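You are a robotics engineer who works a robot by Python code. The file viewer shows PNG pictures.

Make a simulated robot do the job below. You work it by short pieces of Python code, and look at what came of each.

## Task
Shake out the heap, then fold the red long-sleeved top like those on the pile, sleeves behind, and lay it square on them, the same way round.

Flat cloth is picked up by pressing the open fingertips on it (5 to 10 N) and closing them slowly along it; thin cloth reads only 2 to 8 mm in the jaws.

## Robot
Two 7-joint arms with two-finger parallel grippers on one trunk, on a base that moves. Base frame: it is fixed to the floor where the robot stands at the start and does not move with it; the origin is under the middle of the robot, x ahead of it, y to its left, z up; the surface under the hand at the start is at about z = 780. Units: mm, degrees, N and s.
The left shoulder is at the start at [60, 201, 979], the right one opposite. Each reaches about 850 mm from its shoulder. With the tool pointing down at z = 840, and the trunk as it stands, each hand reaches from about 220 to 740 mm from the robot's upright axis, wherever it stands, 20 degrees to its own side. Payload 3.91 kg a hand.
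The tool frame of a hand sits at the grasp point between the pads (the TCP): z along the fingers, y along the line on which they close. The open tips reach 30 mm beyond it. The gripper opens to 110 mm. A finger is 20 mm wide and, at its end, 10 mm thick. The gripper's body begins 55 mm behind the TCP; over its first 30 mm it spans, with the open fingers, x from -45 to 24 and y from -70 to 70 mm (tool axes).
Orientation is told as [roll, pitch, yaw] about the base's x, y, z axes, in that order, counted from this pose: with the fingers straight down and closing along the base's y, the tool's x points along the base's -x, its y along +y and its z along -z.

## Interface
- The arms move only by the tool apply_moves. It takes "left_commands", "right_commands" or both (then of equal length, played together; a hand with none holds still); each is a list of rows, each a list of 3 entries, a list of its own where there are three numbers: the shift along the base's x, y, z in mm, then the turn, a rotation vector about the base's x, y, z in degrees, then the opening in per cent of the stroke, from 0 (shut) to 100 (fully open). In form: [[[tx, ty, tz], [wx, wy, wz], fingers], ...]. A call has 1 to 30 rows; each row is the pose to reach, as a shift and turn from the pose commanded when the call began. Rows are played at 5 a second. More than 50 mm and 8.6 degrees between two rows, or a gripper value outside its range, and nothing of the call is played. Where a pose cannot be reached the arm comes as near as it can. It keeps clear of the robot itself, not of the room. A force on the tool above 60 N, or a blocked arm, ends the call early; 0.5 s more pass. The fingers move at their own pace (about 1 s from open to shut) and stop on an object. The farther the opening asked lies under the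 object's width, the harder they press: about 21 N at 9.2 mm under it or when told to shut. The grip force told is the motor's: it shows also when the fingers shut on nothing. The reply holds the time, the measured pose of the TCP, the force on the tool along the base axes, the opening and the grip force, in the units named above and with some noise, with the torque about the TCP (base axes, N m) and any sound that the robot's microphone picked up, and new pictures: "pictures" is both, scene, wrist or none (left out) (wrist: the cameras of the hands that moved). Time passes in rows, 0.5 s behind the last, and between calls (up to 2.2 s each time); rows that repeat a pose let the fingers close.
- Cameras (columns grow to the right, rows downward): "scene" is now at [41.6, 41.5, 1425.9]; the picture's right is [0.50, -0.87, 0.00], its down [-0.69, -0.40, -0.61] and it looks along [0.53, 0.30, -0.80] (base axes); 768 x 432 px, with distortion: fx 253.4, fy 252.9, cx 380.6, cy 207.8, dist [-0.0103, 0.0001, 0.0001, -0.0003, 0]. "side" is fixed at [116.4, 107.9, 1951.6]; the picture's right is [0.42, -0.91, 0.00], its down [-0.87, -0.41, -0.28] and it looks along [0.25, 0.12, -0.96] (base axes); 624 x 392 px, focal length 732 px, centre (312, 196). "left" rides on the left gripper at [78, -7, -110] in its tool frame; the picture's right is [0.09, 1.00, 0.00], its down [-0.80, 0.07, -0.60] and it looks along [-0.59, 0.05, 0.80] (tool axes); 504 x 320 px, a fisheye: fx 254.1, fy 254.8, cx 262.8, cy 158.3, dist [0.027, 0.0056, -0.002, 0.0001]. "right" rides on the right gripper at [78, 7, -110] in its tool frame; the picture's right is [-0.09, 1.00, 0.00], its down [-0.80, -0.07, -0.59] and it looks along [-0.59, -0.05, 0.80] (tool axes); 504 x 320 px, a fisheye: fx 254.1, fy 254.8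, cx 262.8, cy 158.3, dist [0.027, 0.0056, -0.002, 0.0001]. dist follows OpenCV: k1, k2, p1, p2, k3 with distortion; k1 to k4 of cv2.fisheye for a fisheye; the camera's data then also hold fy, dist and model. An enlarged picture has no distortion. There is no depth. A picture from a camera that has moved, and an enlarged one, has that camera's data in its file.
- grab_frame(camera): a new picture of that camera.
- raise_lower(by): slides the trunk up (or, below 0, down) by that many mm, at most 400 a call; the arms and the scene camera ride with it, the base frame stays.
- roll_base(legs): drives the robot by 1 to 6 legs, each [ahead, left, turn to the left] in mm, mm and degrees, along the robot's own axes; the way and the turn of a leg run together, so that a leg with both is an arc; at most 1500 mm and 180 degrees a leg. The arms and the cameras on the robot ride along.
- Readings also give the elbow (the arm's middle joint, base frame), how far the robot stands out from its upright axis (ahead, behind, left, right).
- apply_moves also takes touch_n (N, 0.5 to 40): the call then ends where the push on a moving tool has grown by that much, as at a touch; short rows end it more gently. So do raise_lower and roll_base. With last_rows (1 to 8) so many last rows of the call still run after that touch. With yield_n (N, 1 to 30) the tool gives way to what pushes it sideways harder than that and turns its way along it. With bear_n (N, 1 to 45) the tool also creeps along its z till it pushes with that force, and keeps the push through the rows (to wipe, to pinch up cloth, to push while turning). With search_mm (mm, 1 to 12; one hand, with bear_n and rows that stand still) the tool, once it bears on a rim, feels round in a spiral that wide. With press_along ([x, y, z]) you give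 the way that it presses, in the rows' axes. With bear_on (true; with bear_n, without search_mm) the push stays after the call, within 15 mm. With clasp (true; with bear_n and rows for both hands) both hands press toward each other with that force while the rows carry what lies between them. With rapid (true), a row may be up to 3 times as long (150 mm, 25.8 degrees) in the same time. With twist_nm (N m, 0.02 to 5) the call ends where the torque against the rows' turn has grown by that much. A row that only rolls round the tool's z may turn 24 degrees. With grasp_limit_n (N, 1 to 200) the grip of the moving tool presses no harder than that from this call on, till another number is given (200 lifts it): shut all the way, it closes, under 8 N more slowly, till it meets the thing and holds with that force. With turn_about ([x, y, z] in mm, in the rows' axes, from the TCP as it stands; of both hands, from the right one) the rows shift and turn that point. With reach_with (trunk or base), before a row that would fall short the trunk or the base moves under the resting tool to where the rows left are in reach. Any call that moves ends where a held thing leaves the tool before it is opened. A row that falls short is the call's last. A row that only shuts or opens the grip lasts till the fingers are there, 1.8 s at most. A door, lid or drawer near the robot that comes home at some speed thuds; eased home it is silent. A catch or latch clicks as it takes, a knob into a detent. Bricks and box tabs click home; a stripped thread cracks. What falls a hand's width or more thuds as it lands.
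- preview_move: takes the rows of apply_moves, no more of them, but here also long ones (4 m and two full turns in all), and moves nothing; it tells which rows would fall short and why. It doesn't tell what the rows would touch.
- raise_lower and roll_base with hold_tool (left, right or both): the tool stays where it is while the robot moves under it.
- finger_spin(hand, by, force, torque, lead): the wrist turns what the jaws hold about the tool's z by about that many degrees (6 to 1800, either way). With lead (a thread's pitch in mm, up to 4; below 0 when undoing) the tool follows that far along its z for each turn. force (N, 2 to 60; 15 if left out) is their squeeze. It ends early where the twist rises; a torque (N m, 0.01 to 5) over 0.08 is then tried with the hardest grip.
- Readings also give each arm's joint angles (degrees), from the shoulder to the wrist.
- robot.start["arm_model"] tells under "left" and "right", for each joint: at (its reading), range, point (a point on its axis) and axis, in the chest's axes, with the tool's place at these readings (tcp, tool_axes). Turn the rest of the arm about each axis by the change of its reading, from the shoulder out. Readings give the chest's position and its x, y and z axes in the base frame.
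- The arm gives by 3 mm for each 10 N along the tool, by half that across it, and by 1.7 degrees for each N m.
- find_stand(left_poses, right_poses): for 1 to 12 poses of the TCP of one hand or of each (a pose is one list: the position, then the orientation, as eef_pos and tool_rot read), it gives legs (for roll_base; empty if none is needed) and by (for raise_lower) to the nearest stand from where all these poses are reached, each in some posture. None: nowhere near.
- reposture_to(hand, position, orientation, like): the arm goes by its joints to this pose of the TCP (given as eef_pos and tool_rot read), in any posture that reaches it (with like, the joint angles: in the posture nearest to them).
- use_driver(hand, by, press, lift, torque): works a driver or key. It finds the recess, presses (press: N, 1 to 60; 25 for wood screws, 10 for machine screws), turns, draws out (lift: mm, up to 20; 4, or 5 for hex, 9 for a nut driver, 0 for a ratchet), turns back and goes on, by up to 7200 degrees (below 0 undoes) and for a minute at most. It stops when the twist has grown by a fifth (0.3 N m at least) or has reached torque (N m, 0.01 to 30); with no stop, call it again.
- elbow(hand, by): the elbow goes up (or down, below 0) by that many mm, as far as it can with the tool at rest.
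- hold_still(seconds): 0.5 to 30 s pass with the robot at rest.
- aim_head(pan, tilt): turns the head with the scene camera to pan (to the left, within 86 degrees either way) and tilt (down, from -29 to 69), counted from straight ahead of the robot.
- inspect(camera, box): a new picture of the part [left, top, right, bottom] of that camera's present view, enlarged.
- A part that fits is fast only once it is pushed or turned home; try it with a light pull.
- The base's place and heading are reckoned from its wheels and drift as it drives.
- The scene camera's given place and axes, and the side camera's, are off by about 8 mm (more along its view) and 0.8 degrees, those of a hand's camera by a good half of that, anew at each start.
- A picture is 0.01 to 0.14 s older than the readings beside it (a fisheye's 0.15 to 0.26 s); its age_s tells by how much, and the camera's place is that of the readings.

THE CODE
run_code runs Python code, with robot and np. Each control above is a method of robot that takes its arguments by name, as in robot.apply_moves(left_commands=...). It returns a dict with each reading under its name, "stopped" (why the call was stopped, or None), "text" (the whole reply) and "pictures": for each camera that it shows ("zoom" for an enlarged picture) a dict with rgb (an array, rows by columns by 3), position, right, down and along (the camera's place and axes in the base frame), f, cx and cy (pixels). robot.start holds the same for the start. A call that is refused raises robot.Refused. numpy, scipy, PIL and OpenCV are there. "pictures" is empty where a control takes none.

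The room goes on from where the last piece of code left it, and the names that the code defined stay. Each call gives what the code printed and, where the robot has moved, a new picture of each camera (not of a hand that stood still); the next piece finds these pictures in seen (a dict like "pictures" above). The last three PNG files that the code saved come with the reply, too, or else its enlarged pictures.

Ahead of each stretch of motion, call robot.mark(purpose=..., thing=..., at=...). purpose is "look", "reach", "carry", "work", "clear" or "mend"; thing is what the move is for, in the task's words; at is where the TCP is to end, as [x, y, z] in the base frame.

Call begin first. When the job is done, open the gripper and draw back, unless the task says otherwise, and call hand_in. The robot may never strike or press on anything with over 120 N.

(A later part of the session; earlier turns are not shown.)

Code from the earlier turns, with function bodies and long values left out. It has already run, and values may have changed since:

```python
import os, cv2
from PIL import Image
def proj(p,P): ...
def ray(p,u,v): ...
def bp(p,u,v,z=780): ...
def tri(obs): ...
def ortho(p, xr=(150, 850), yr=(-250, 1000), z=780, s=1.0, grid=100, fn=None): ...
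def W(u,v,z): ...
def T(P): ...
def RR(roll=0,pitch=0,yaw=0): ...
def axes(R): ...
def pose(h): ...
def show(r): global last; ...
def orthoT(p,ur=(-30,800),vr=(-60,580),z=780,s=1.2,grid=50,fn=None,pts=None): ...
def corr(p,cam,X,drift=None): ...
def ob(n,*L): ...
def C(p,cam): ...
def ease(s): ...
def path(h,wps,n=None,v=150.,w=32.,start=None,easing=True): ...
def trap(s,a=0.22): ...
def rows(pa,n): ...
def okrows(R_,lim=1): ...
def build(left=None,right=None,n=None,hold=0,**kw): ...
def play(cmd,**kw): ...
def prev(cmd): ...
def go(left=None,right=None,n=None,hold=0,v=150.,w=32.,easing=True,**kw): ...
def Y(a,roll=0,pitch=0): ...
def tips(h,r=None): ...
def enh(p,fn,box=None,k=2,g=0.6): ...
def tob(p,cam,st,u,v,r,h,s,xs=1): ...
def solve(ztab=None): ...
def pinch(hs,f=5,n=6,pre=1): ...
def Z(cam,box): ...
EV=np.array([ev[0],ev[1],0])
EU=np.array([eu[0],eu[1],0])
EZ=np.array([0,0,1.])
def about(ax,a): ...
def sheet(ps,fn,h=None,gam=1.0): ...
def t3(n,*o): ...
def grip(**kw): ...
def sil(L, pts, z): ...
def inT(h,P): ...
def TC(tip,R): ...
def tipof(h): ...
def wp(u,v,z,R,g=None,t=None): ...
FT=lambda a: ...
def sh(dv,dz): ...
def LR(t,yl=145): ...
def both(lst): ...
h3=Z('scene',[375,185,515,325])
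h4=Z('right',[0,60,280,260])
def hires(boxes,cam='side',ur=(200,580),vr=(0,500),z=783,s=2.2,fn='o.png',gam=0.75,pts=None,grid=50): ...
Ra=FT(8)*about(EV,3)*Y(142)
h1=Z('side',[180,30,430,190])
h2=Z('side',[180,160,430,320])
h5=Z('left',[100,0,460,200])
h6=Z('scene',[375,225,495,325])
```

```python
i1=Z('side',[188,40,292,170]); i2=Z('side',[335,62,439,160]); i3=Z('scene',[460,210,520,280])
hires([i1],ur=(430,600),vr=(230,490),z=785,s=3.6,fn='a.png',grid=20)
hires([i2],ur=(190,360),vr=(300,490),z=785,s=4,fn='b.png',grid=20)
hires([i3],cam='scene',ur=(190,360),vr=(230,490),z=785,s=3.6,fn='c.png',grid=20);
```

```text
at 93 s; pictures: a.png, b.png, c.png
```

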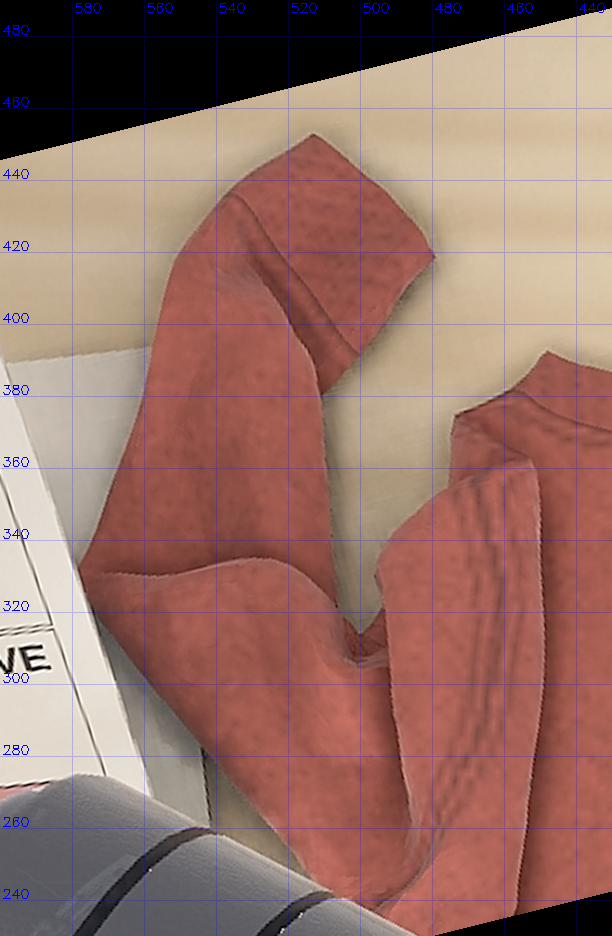

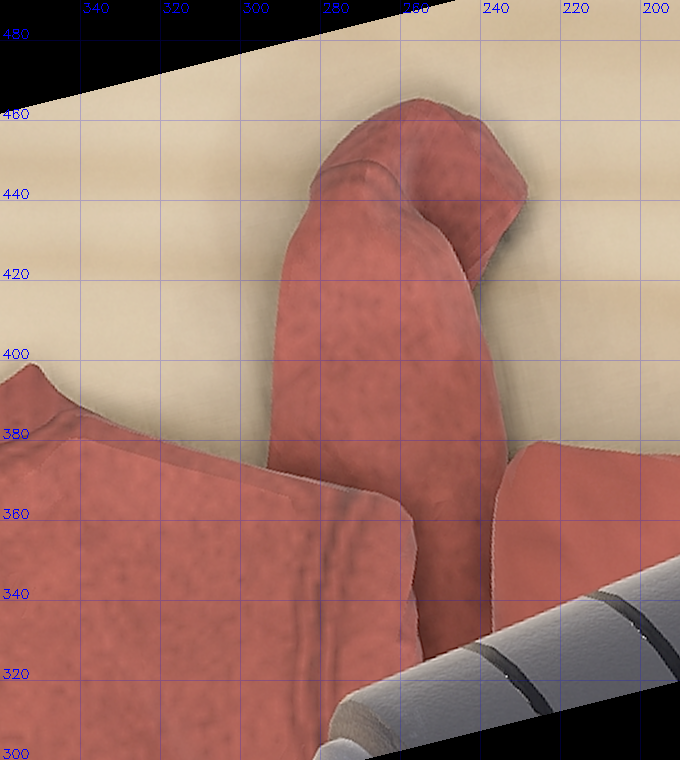

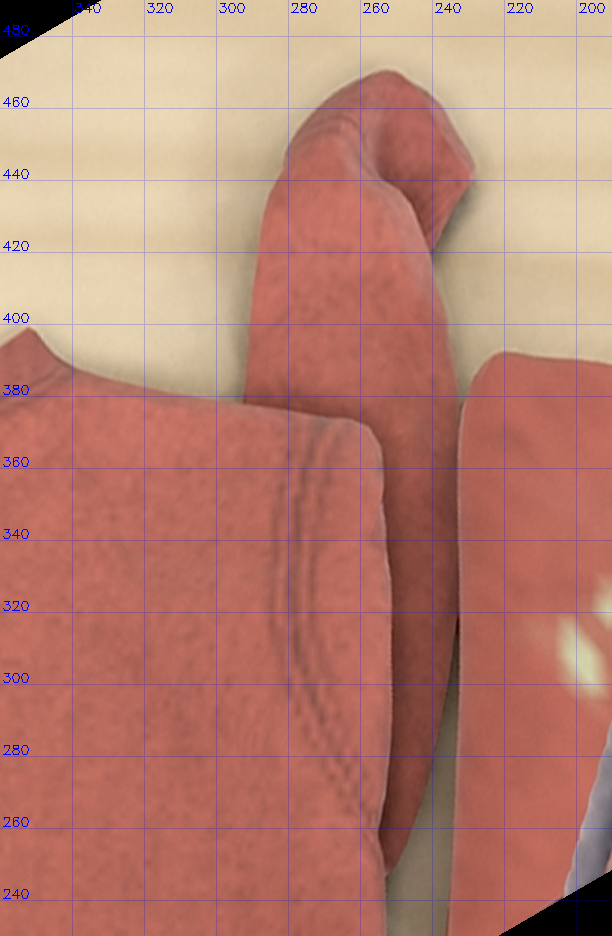

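```python
def lean(az,a):
    # fingers lean toward table azimuth az (0 = away from robot, 90 = left) by a degrees
    d=np.cos(np.radians(az))*EV+np.sin(np.radians(az))*EU
    return about(np.cross(d,EZ),a)
print(T(W(0,0,0)+100*axes(lean(44,18)*Y(44))[:,2]))
RLc=lean(44,18)*Y(44)
rr=pose('right')[1]
cmd=build(left=[wp(432,150,900,lean(30,12)*Y(110),28,1.2),wp(470,350,880,lean(44,18)*Y(60),30,1.5),wp(500,424,830,RLc,30,0.9)],
          right=[wp(275,57,790,rr,24,0.7),wp(262,46,850,rr,30,0.7),wp(70,90,960,lean(0,5)*Y(50),36,2.2)],n=22)
prev(cmd)
robot.mark(purpose='reach',thing='left cuff of the red top',at=list(map(float,TC(W(500,424,830),RLc))))
r=play(cmd)
```

```text
[ 21.5  22.2 -95.1]
rows 22 every row is in reach
t 98.4 stopped None
left [599.7 433.1 859.4] T [493.9 417.6 859.4] rot [-0.1, -18.0, 55.2] w 28.8 g 0.0 F [0.4, -0.3, 0.7] q [-13.2, 75.2, -20.1, 57.2, -21.8, 41.6, 66.5] elb [318.0, 367.0, 1251.0]
right [357.5 -47.  989.6] T [ 69.5  87.5 989.6] rot [-3.9, -3.3, 61.5] w 36.1 g 0.0 F [-0.2, 0.0, 0.1] q [-34.6, 20.9, -47.3, 132.0, -8.5, 24.9, -53.2] elb [182.0, -74.0, 1465.0]
base [-23.7, 130.2, 11.0] chest [-19.2, 135.9, 1144.3]
["left joints allow a turn about the tool's z of: [250.0, -140.0]", "right joints allow a turn about the tool's z of: [300.0, -150.0]"]
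at 98 s; pictures: scene, right, left, side
```

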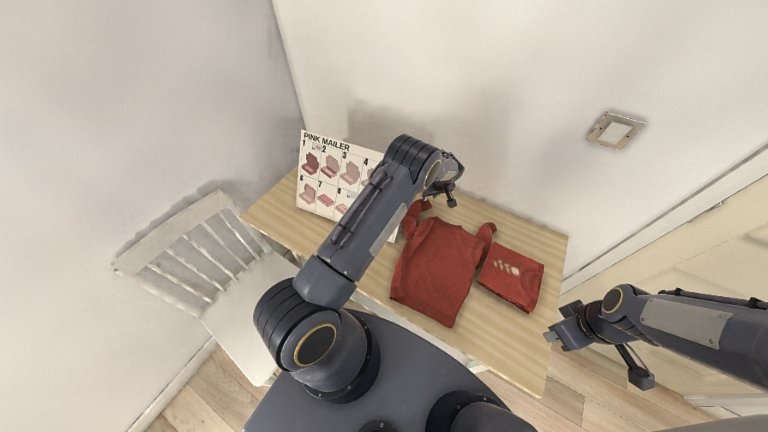

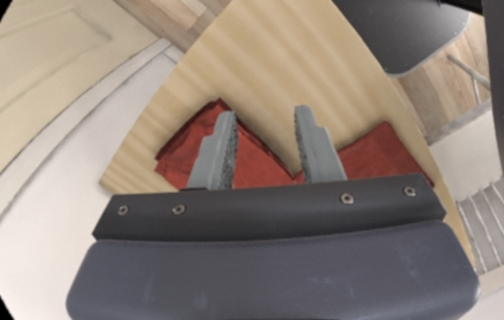

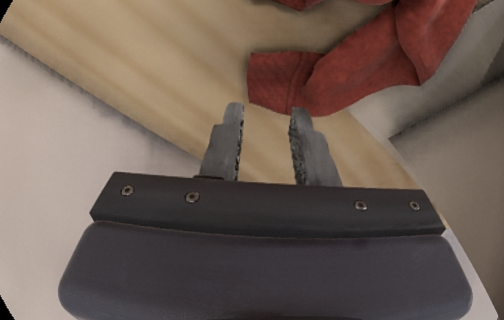

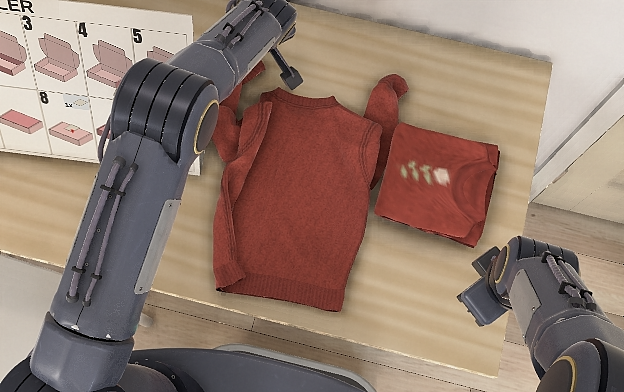

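```python
h1=Z('side',[180,30,430,190]); h2=Z('side',[180,160,430,320]); h5=Z('left',[200,0,400,160])
hires([h1,h2],fn='a.png',ur=(200,580),vr=(-10,490),grid=20); hires([h5],cam='left',ur=(440,580),vr=(340,480),z=784,s=4,fn='b.png',grid=20);
```

```text
at 98 s; pictures: a.png, b.png
```

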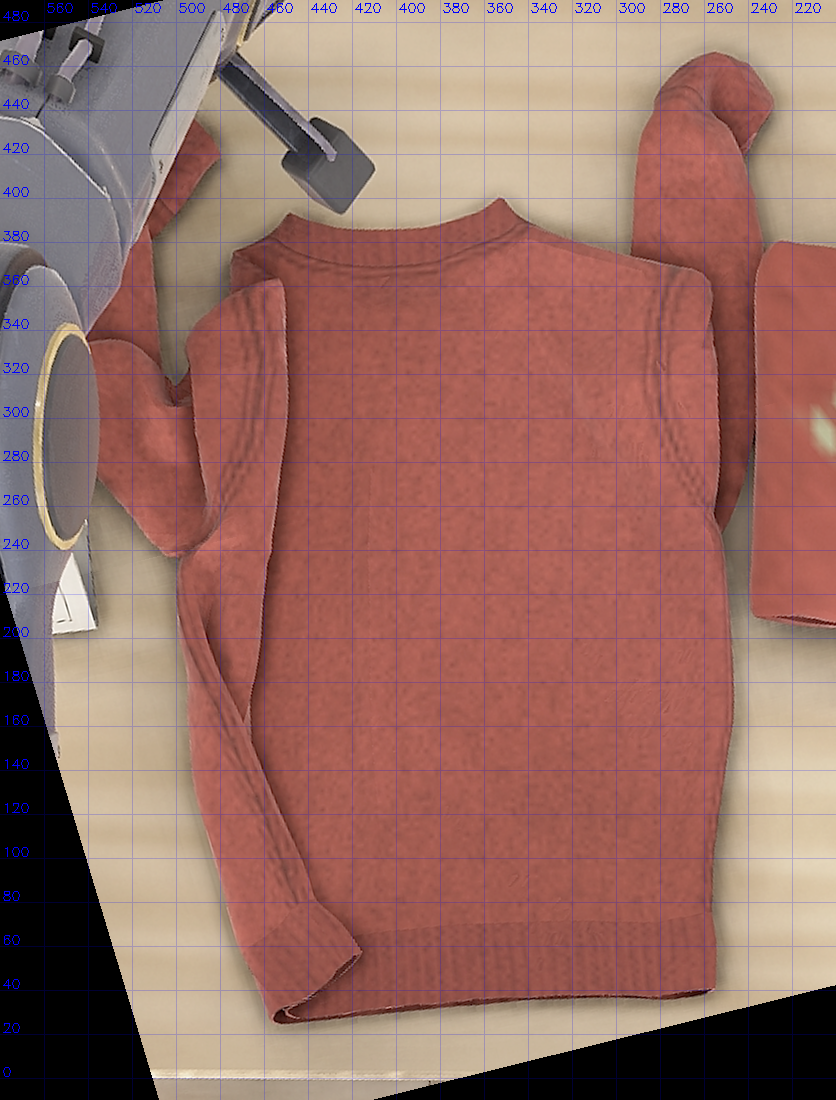

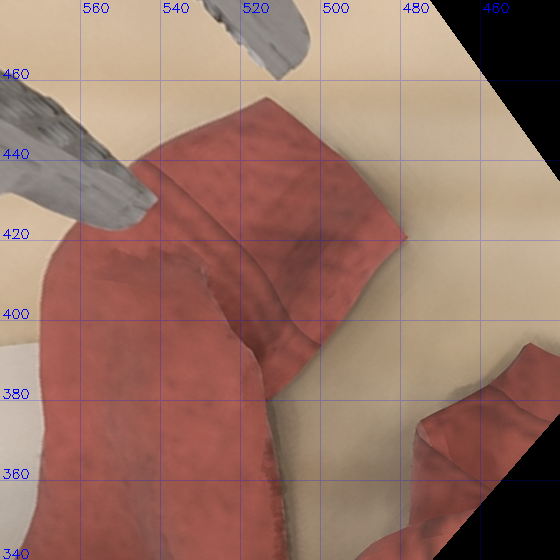

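```python
robot.mark(purpose='work',thing='pinch the left cuff of the red top',at=list(map(float,TC(W(511,428,785),RLc))))
r=go(left=[wp(510,427,789,RLc,29)],n=4)
r=pinch(['left'],f=6,n=4)
print(T(tipof('left')))
h5=Z('left',[190,30,350,190]); sheet([h5],'a.png',gam=0.7)
```

```text
t 99.6 stopped None
left [599.7 443.9 817. ] T [504.5 419.7 817. ] rot [0.0, -17.9, 54.7] w 28.8 g 0.1 F [0.1, -0.5, 1.0] q [-10.3, 80.2, -20.2, 53.8, -21.8, 39.1, 65.8] elb [327.0, 373.0, 1219.0]
right [357.5 -46.9 989.6] T [ 69.6  87.5 989.6] rot [-3.9, -3.3, 61.4] w 36.1 g 0.1 F [-0.1, 0.2, 0.0] q [-34.6, 20.9, -47.3, 132.0, -8.5, 24.9, -53.2] elb [182.0, -74.0, 1465.0]
base [-23.7, 130.2, 11.0] chest [-19.1, 136.0, 1144.3]
["left joints allow a turn about the tool's z of: [250.0, -130.0]"]
t 102.1 stopped None
left [601.7 444.7 813.7] T [504.9 421.8 813.7] rot [0.0, -18.0, 54.6] w 2.9 g 19.1 F [0.6, -0.6, 5.0] q [-10.0, 81.0, -20.2, 52.6, -21.8, 39.3, 65.5] elb [328.0, 373.0, 1214.0]
right [357.5 -46.7 989.9] T [ 69.7  87.6 989.9] rot [-3.9, -3.3, 61.4] w 36.1 g 0.1 F [-0.1, -0.2, 0.2] q [-34.7, 20.9, -47.3, 131.9, -8.5, 25.0, -53.2] elb [182.0, -74.0, 1465.0]
base [-23.7, 130.2, 11.0] chest [-19.5, 135.7, 1144.3]
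["left joints allow a turn about the tool's z of: [250.0, -130.0]"]
[511.3 428.5 785.2]
at 102 s; pictures: scene, left, side, a.png
```

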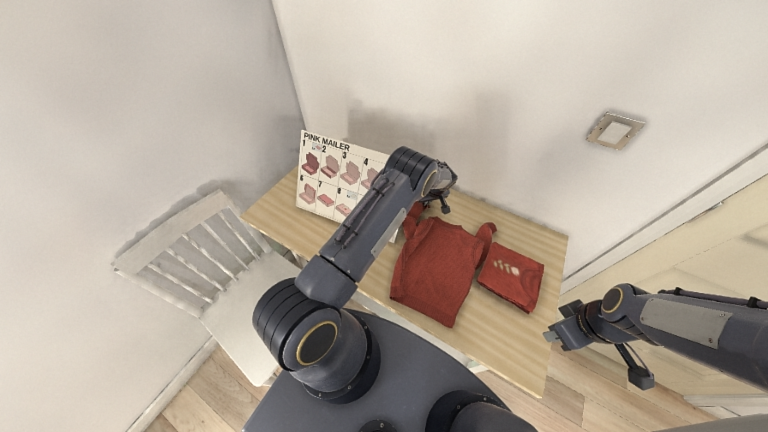

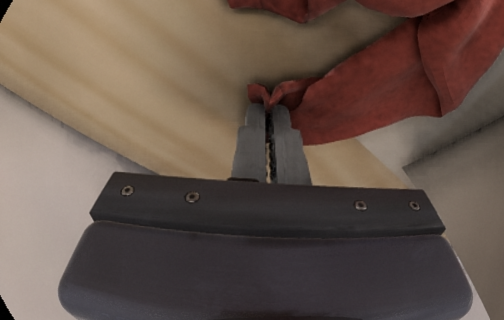

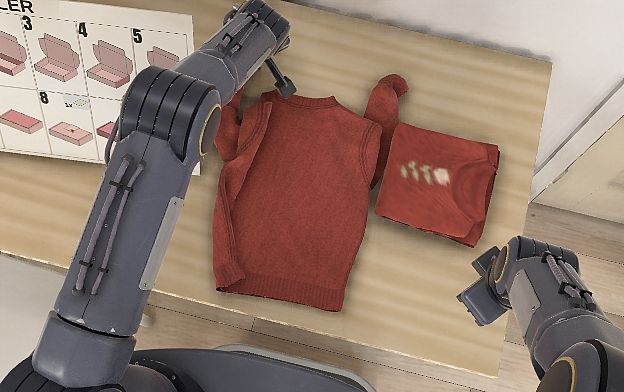

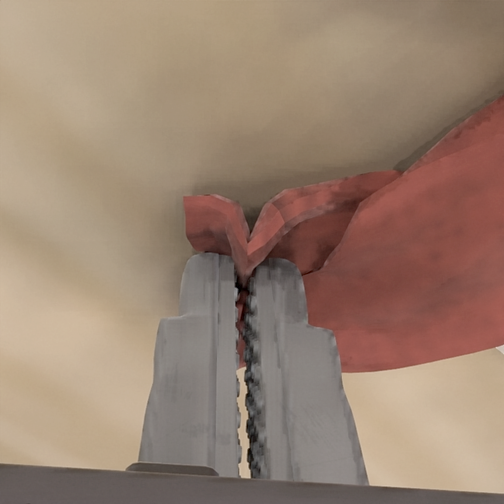

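```python
R1=lean(60,12)*Y(20); R2=lean(65,15)*Y(-20)
cmd=build(left=[wp(505,420,815,RLc,0,0.5),wp(455,345,920,R1,0,1.2),wp(385,245,955,R2,0,1.3)],n=16)
prev(cmd)
robot.mark(purpose='work',thing='fold the left sleeve over the back',at=list(map(float,TC(W(385,245,955),R2))))
r=play(cmd)
```

```text
rows 16 every row is in reach
t 105.6 stopped None
left [448.9 285.3 982. ] T [377.9 241.2 982. ] rot [15.1, -1.0, -8.6] w 2.6 g 18.2 F [0.1, -0.3, 0.8] q [-31.1, 50.9, -8.1, 91.8, -34.6, 52.7, 29.8] elb [229.0, 335.0, 1391.0]
right [357.6 -46.8 989.9] T [ 69.6  87.6 989.9] rot [-3.9, -3.3, 61.4] w 36.1 g 0.0 F [0.1, 0.0, -0.1] q [-34.6, 21.0, -47.2, 131.9, -8.4, 25.0, -53.2] elb [182.0, -74.0, 1465.0]
base [-23.7, 130.2, 11.0] chest [-19.7, 135.6, 1144.3]
["left joints allow a turn about the tool's z of: [220.0, -210.0]"]
at 106 s; pictures: scene, left, side
```

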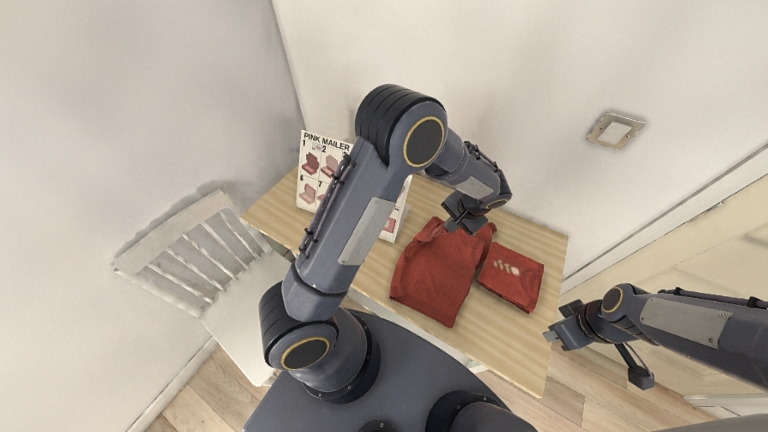

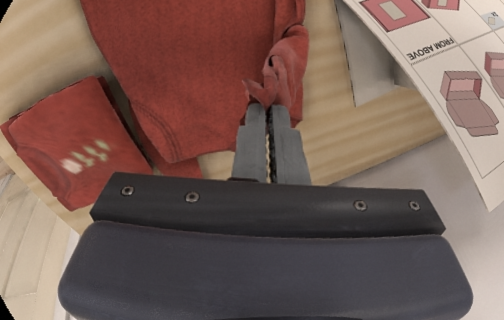

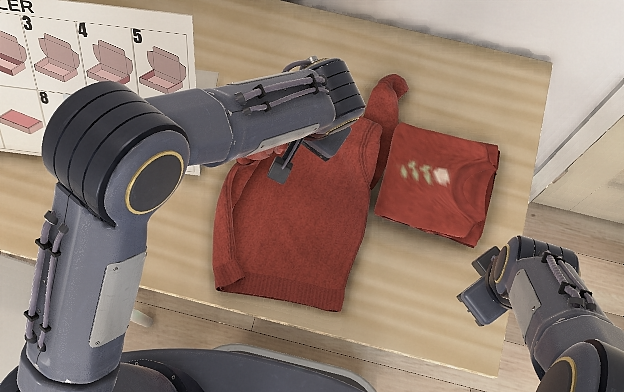

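```python
j1=Z('scene',[395,200,475,280]); j2=Z('left',[215,0,345,130]); j3=Z('right',[250,90,450,240]); j4=Z('side',[205,130,305,230])
enh(j1,'a.png',k=1.6); enh(j2,'b.png',k=1.6); sheet([j3,j4],'c.png',gam=0.7)
```

```text
at 106 s; pictures: a.png, b.png, c.png
```

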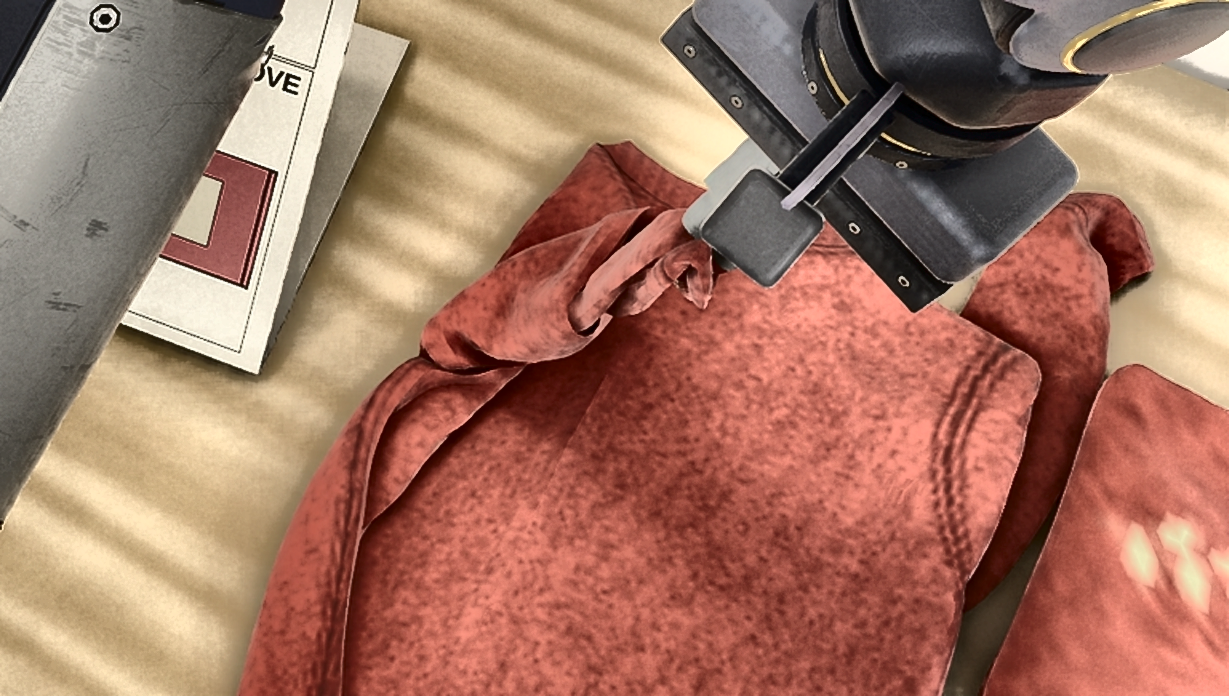

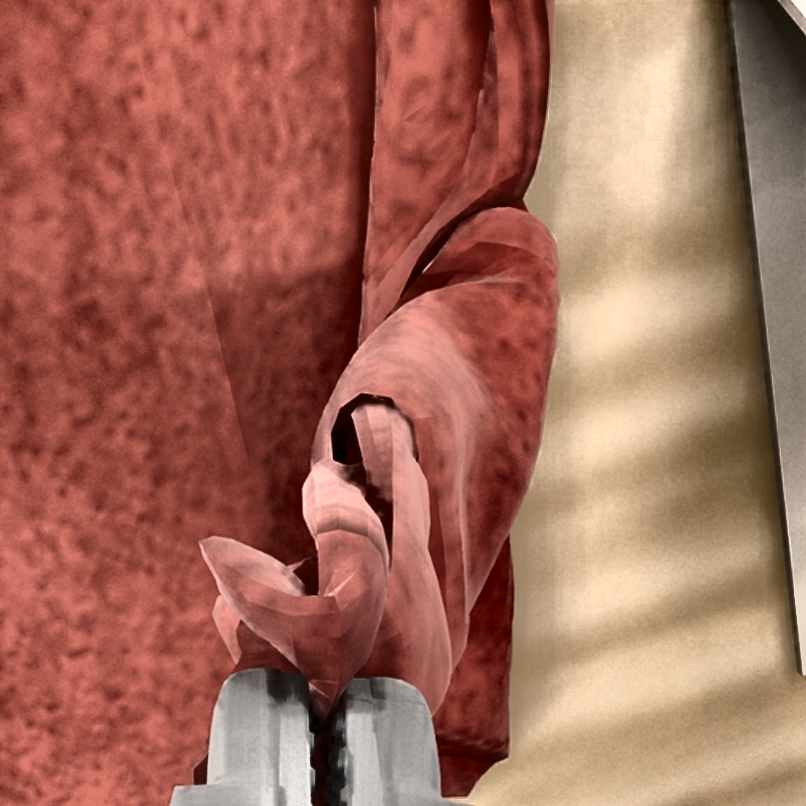

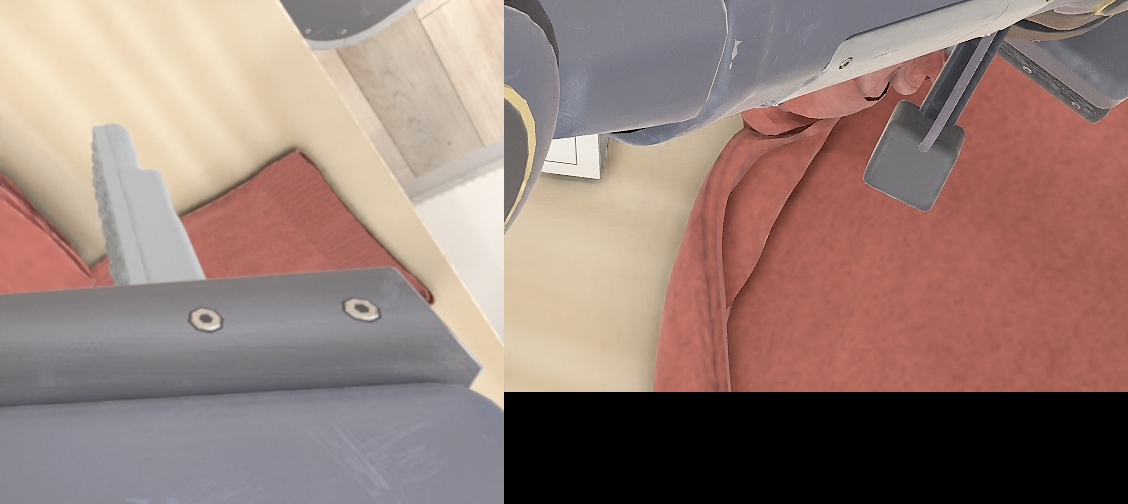

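```python
R3=lean(70,30)*Y(-20)
cmd=build(left=[wp(325,212,932,R3,0)],n=7)
r=play(cmd)
j1=Z('scene',[395,200,495,290]); j2=Z('left',[215,0,365,150]); j4=Z('side',[205,110,345,230])
enh(j1,'a.png',k=1.6); enh(j2,'b.png',k=1.6); sheet([j4],'c.png',gam=0.7)
```

```text
t 108.0 stopped None
left [428.3 212.9 957.6] T [310.9 207.  957.6] rot [29.8, -0.2, -9.1] w 2.6 g 18.1 F [0.9, -0.5, 1.2] q [-46.6, 63.3, -11.9, 86.9, -37.9, 60.9, 44.8] elb [231.0, 234.0, 1362.0]
right [357.7 -46.9 989.8] T [ 69.5  87.7 989.8] rot [-3.9, -3.3, 61.4] w 36.1 g 0.0 F [-0.2, 0.0, 0.1] q [-34.6, 21.0, -47.2, 131.8, -8.4, 25.0, -53.2] elb [182.0, -74.0, 1465.0]
base [-23.7, 130.2, 11.0] chest [-19.6, 135.3, 1144.3]
["left joints allow a turn about the tool's z of: [230.0, -170.0]"]
at 108 s; pictures: scene, left, side, a.png, b.png, c.png
```

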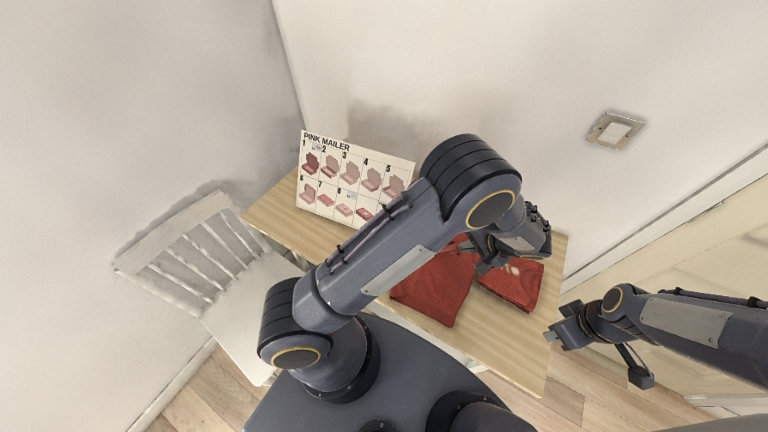

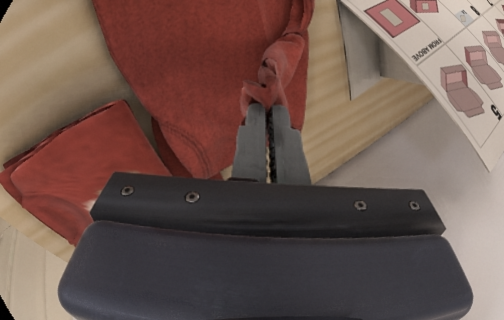

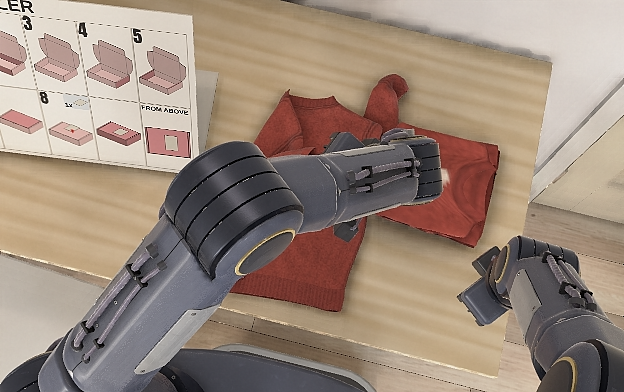

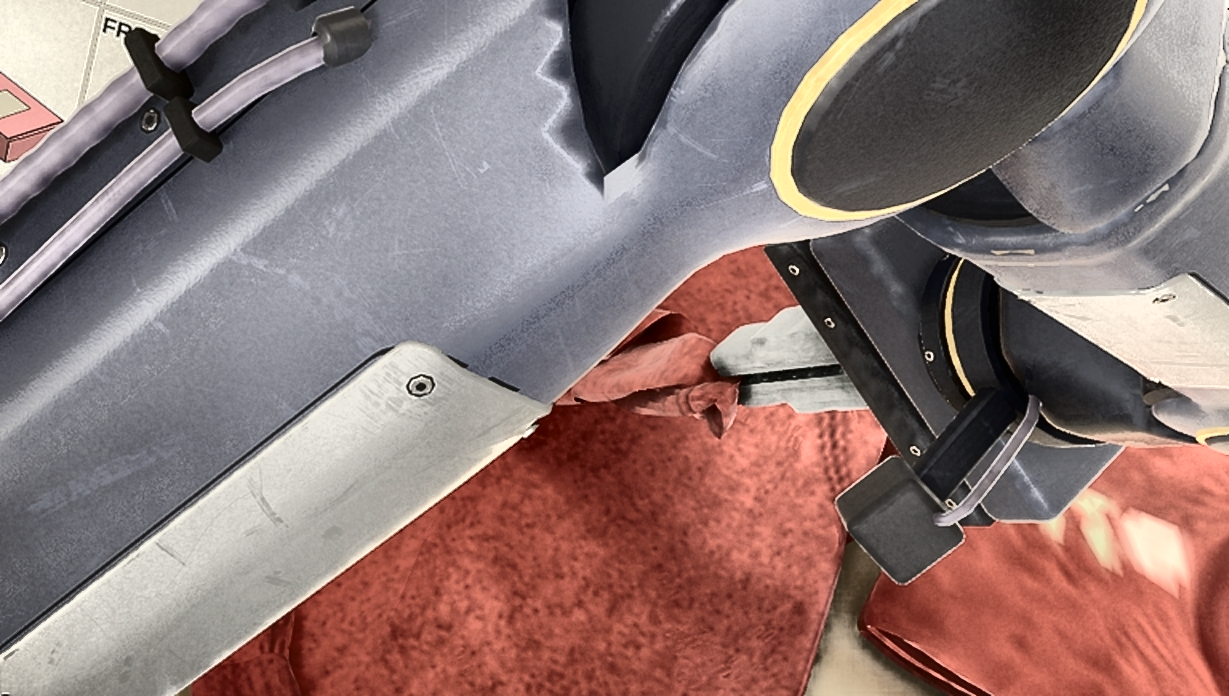

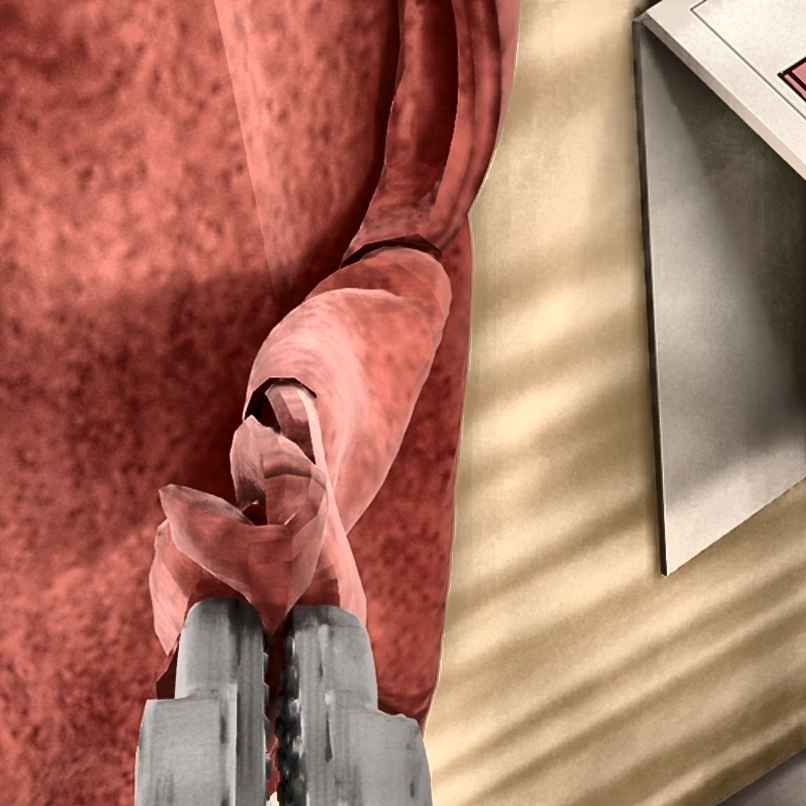

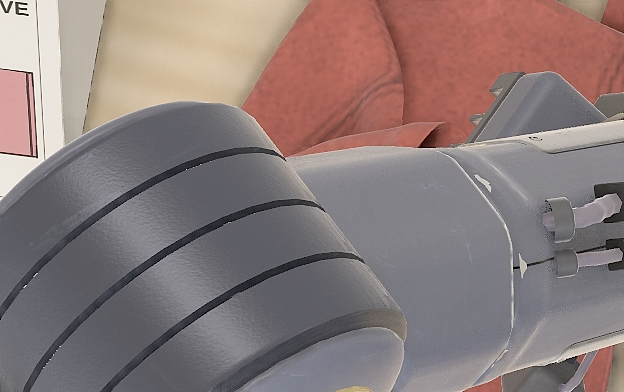

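```python
h1=Z('side',[180,30,430,190]); h5=Z('left',[150,0,400,190])
hires([h1],fn='a.png',ur=(300,560),vr=(200,440),s=3,grid=20); hires([h5],cam='left',ur=(230,560),vr=(120,440),z=784,s=2.6,fn='b.png',grid=20)
sheet([h5],'c.png',gam=0.7)
```

```text
at 108 s; pictures: a.png, b.png, c.png
```

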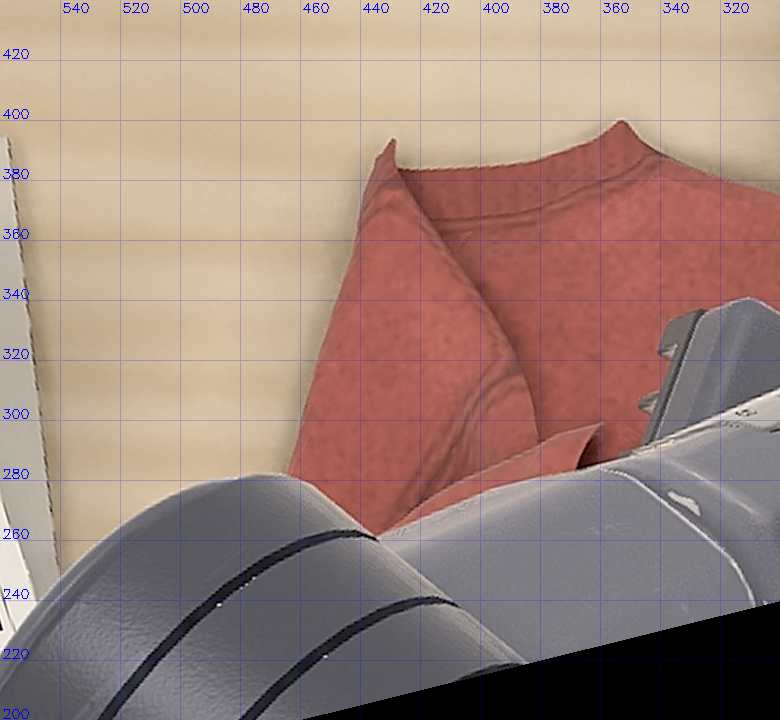

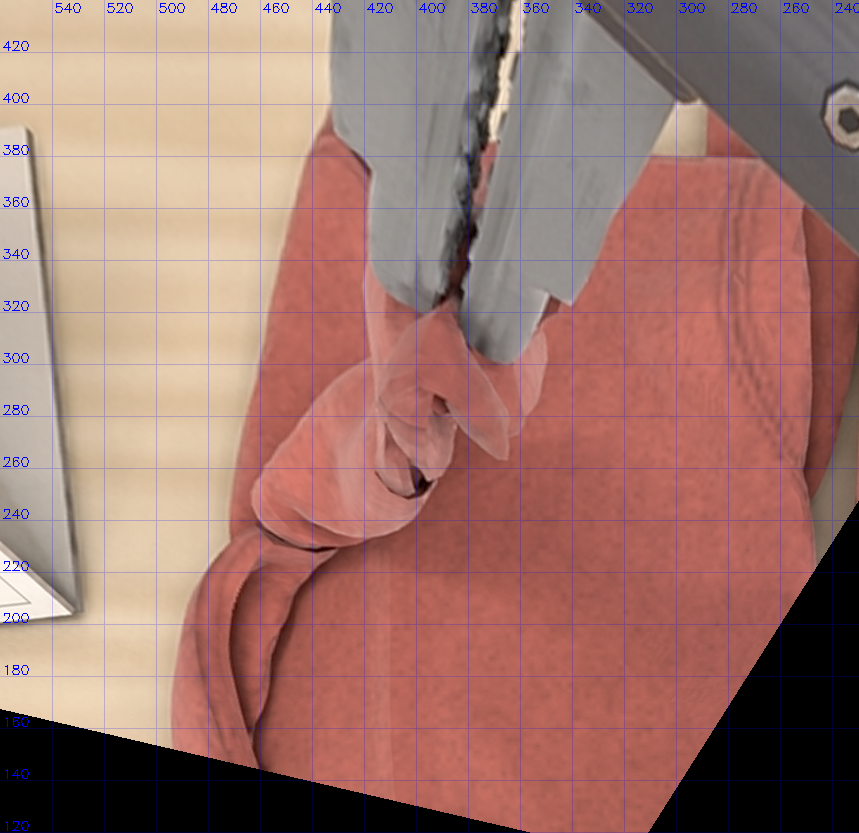

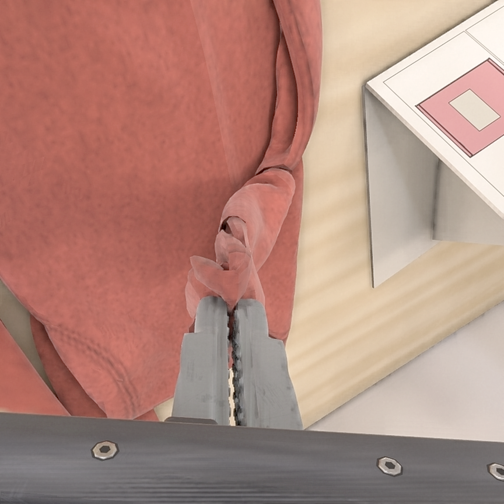

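```python
Ra=lean(70,12)*Y(60); Rb=lean(40,5)*Y(150)
cmd=build(left=[wp(405,215,975,Ra,0,1),wp(485,215,1005,Rb,0,1.1)],n=26)
prev(cmd)
robot.mark(purpose='mend',thing='untwist the left sleeve and widen its fold',at=list(map(float,TC(W(485,215,1005),Rb))))
r=play(cmd)
j1=Z('scene',[375,180,495,300]); j2=Z('left',[160,0,360,170]); j4=Z('side',[180,60,380,240])
sheet([j1],'a.png',gam=0.7); enh(j2,'b.png',k=1.6); sheet([j4],'c.png',gam=0.7)
```

```text
rows 27 every row is in reach
t 114.0 stopped None
left [ 400.8  384.1 1035.3] T [ 484.2  213.  1035.3] rot [-4.4, 1.5, 161.1] w 2.2 g 17.7 F [-0.1, -0.4, 0.4] q [-45.9, 39.6, -47.3, 103.5, 6.4, 46.1, 151.3] elb [156.0, 319.0, 1442.0]
right [357.6 -46.5 990. ] T [ 69.9  87.7 990. ] rot [-3.9, -3.3, 61.4] w 36.1 g 0.0 F [-0.1, 0.1, 0.1] q [-34.7, 20.9, -47.3, 131.8, -8.4, 25.1, -53.2] elb [182.0, -74.0, 1464.0]
base [-23.7, 130.2, 11.0] chest [-19.8, 135.8, 1144.0]
["left joints allow a turn about the tool's z of: [360.0, -60.0]"]
at 114 s; pictures: scene, left, side, a.png, b.png, c.png
```

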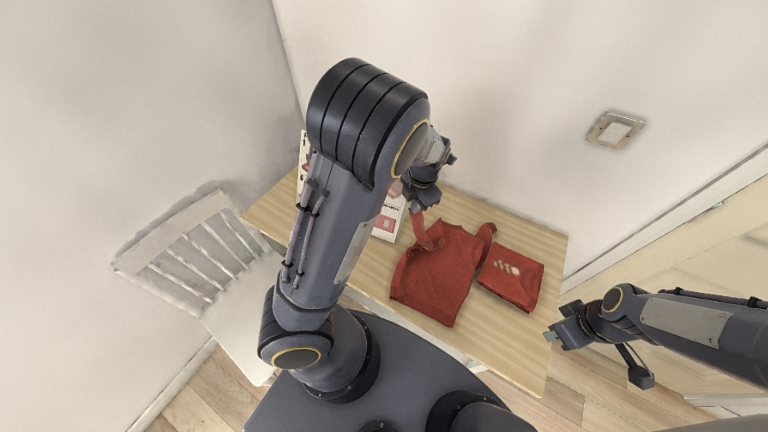

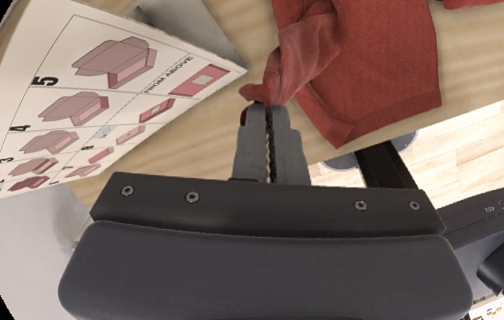

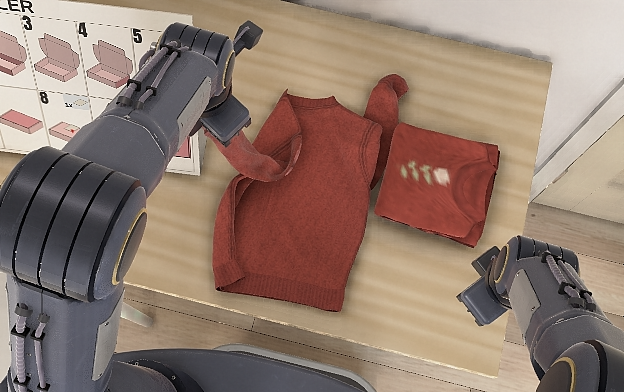

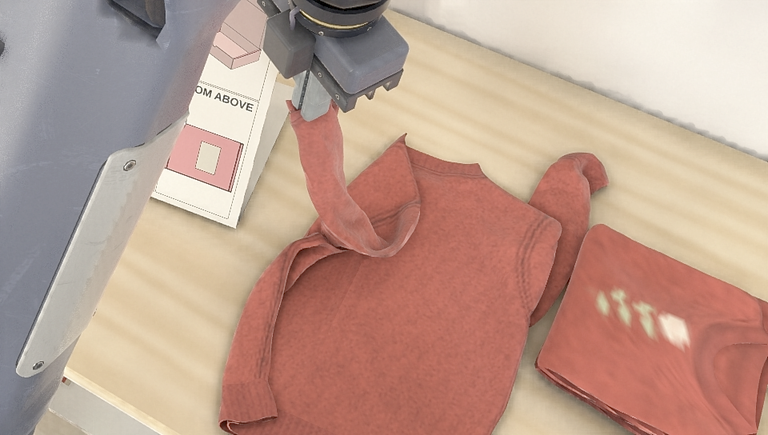

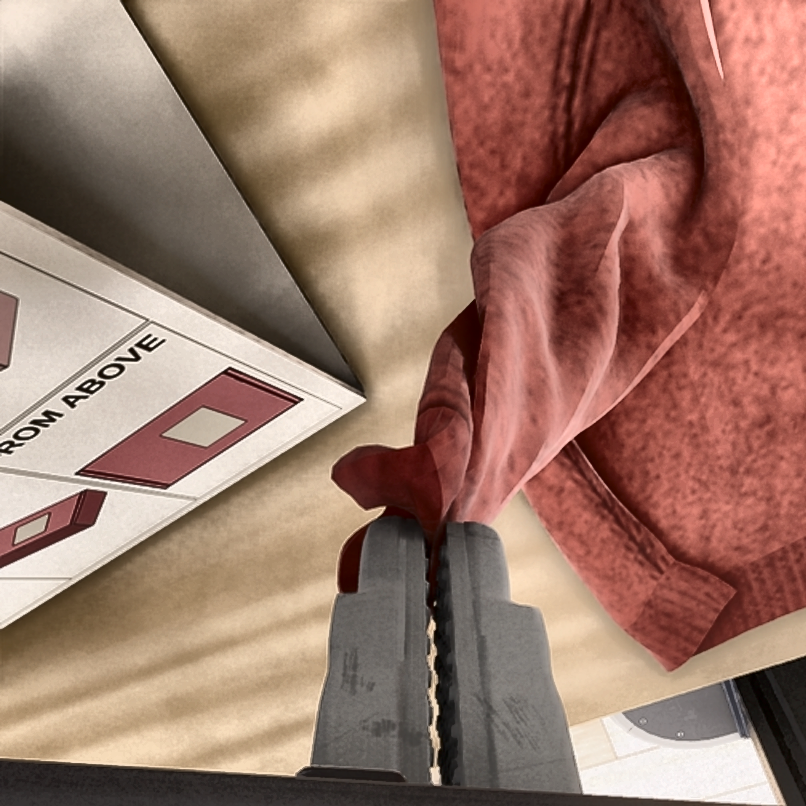

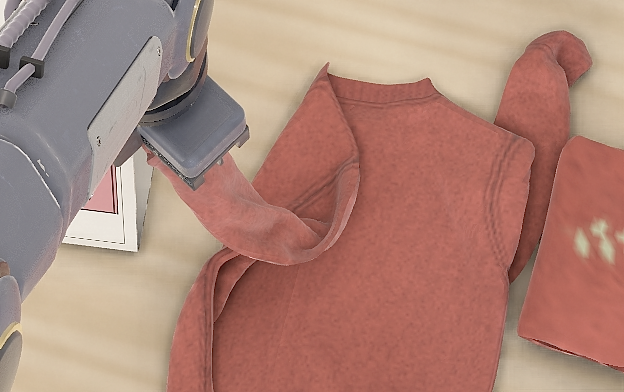

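```python
Rb=lean(40,3)*Y(185)
cmd=build(left=[wp(550,180,1028,Rb,0)],n=8)
prev(cmd)
r=play(cmd)
j1=Z('scene',[365,180,495,310]); j2=Z('left',[160,0,400,170]); j4=Z('side',[170,60,390,260])
sheet([j1],'a.png',gam=0.7); sheet([j2],'b.png',gam=0.7); sheet([j4],'c.png',gam=0.7)
```

```text
rows 8 every row is in reach
t 116.2 stopped None
left [ 354.3  440.9 1057.6] T [ 548.8  178.3 1057.6] rot [-1.9, 2.6, -164.1] w 2.4 g 18.3 F [0.0, -0.2, 0.5] q [-56.3, 43.1, -74.5, 109.2, 25.7, 51.8, 158.9] elb [142.0, 276.0, 1442.0]
right [357.6 -46.5 990. ] T [ 69.9  87.7 990. ] rot [-3.9, -3.3, 61.4] w 36.1 g 0.1 F [-0.2, -0.1, 0.3] q [-34.7, 20.9, -47.3, 131.8, -8.4, 25.1, -53.1] elb [182.0, -74.0, 1464.0]
base [-23.7, 130.2, 11.0] chest [-20.0, 135.8, 1144.0]
["left joints allow a turn about the tool's z of: [360.0, -40.0]"]
at 116 s; pictures: scene, left, side, a.png, b.png, c.png
```

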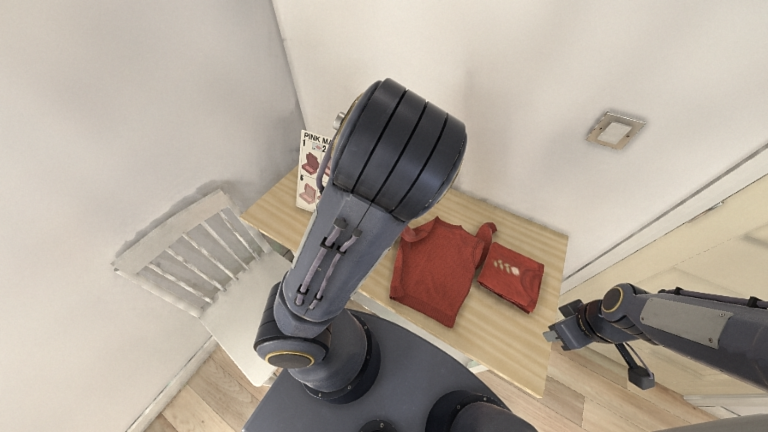

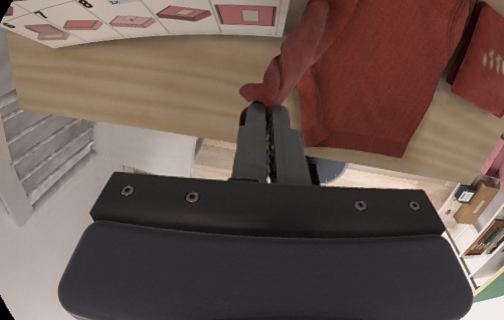

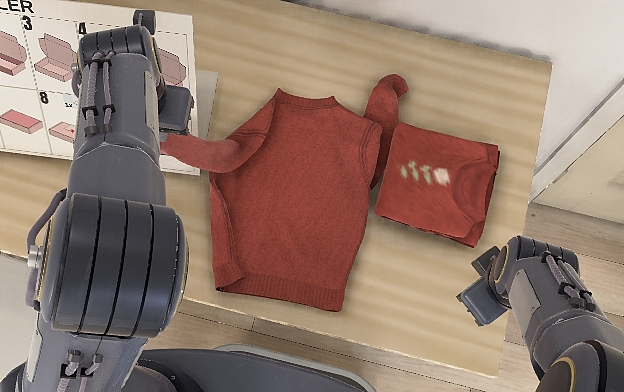

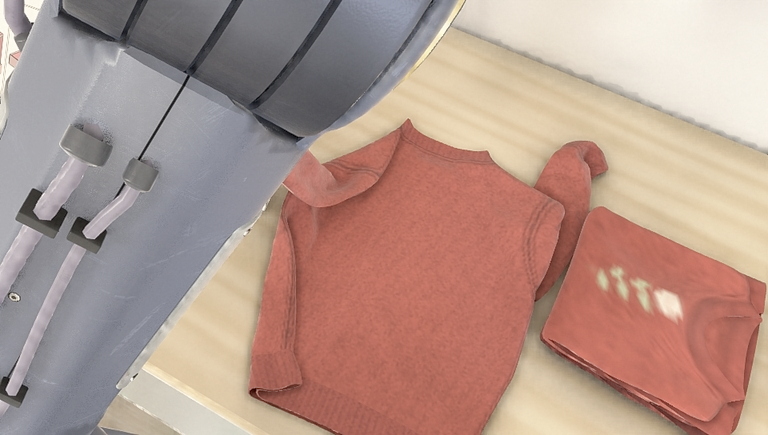

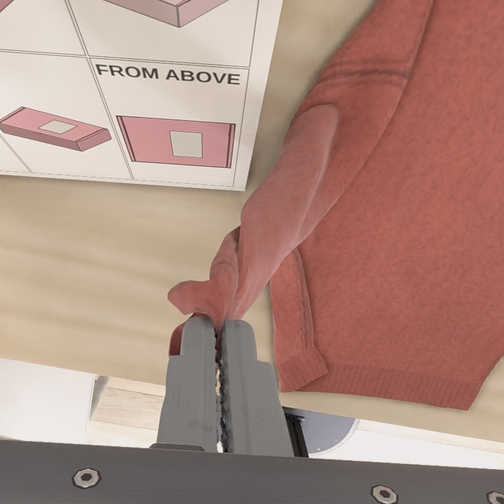

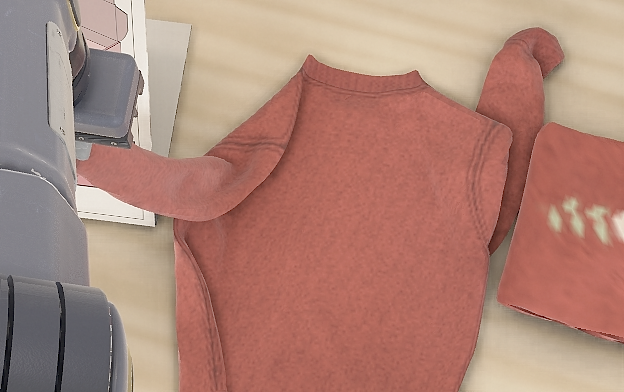

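```python
Rb=lean(60,5)*Y(150)
cmd=build(left=[wp(430,185,995,lean(50,3)*Y(168),0,1),wp(315,185,925,Rb,0,1.1)],n=13)
prev(cmd)
robot.mark(purpose='work',thing='fold the left side and sleeve onto the back',at=list(map(float,TC(W(315,185,925),Rb))))
r=play(cmd)
j1=Z('scene',[375,190,505,320]); j2=Z('left',[60,0,330,200]); j4=Z('side',[180,60,400,310])
sheet([j1],'a.png',gam=0.7); hires([j2],cam='left',ur=(230,560),vr=(0,420),z=786,s=2.4,fn='b.png',grid=20); hires([j4],ur=(230,560),vr=(0,420),z=786,s=2.4,fn='c.png',grid=20);
```

```text
rows 13 every row is in reach
t 120.2 stopped None
left [405.9 209.4 955.2] T [311.7 184.4 955.2] rot [-4.9, 0.0, 161.0] w 2.2 g 17.9 F [0.1, 0.0, 0.4] q [-65.7, 66.9, -51.3, 97.8, 34.8, 46.6, 155.0] elb [166.0, 153.0, 1365.0]
right [357.8 -47.1 989.8] T [ 69.3  87.8 989.8] rot [-3.9, -3.3, 61.4] w 36.1 g 0.0 F [-0.2, -0.1, 0.3] q [-34.8, 20.8, -47.4, 131.8, -8.5, 25.2, -53.1] elb [181.0, -74.0, 1464.0]
base [-23.7, 130.2, 11.0] chest [-19.7, 135.1, 1143.5]
["left joints allow a turn about the tool's z of: [360.0, -30.0]"]
at 120 s; pictures: scene, left, side, a.png, b.png, c.png
```

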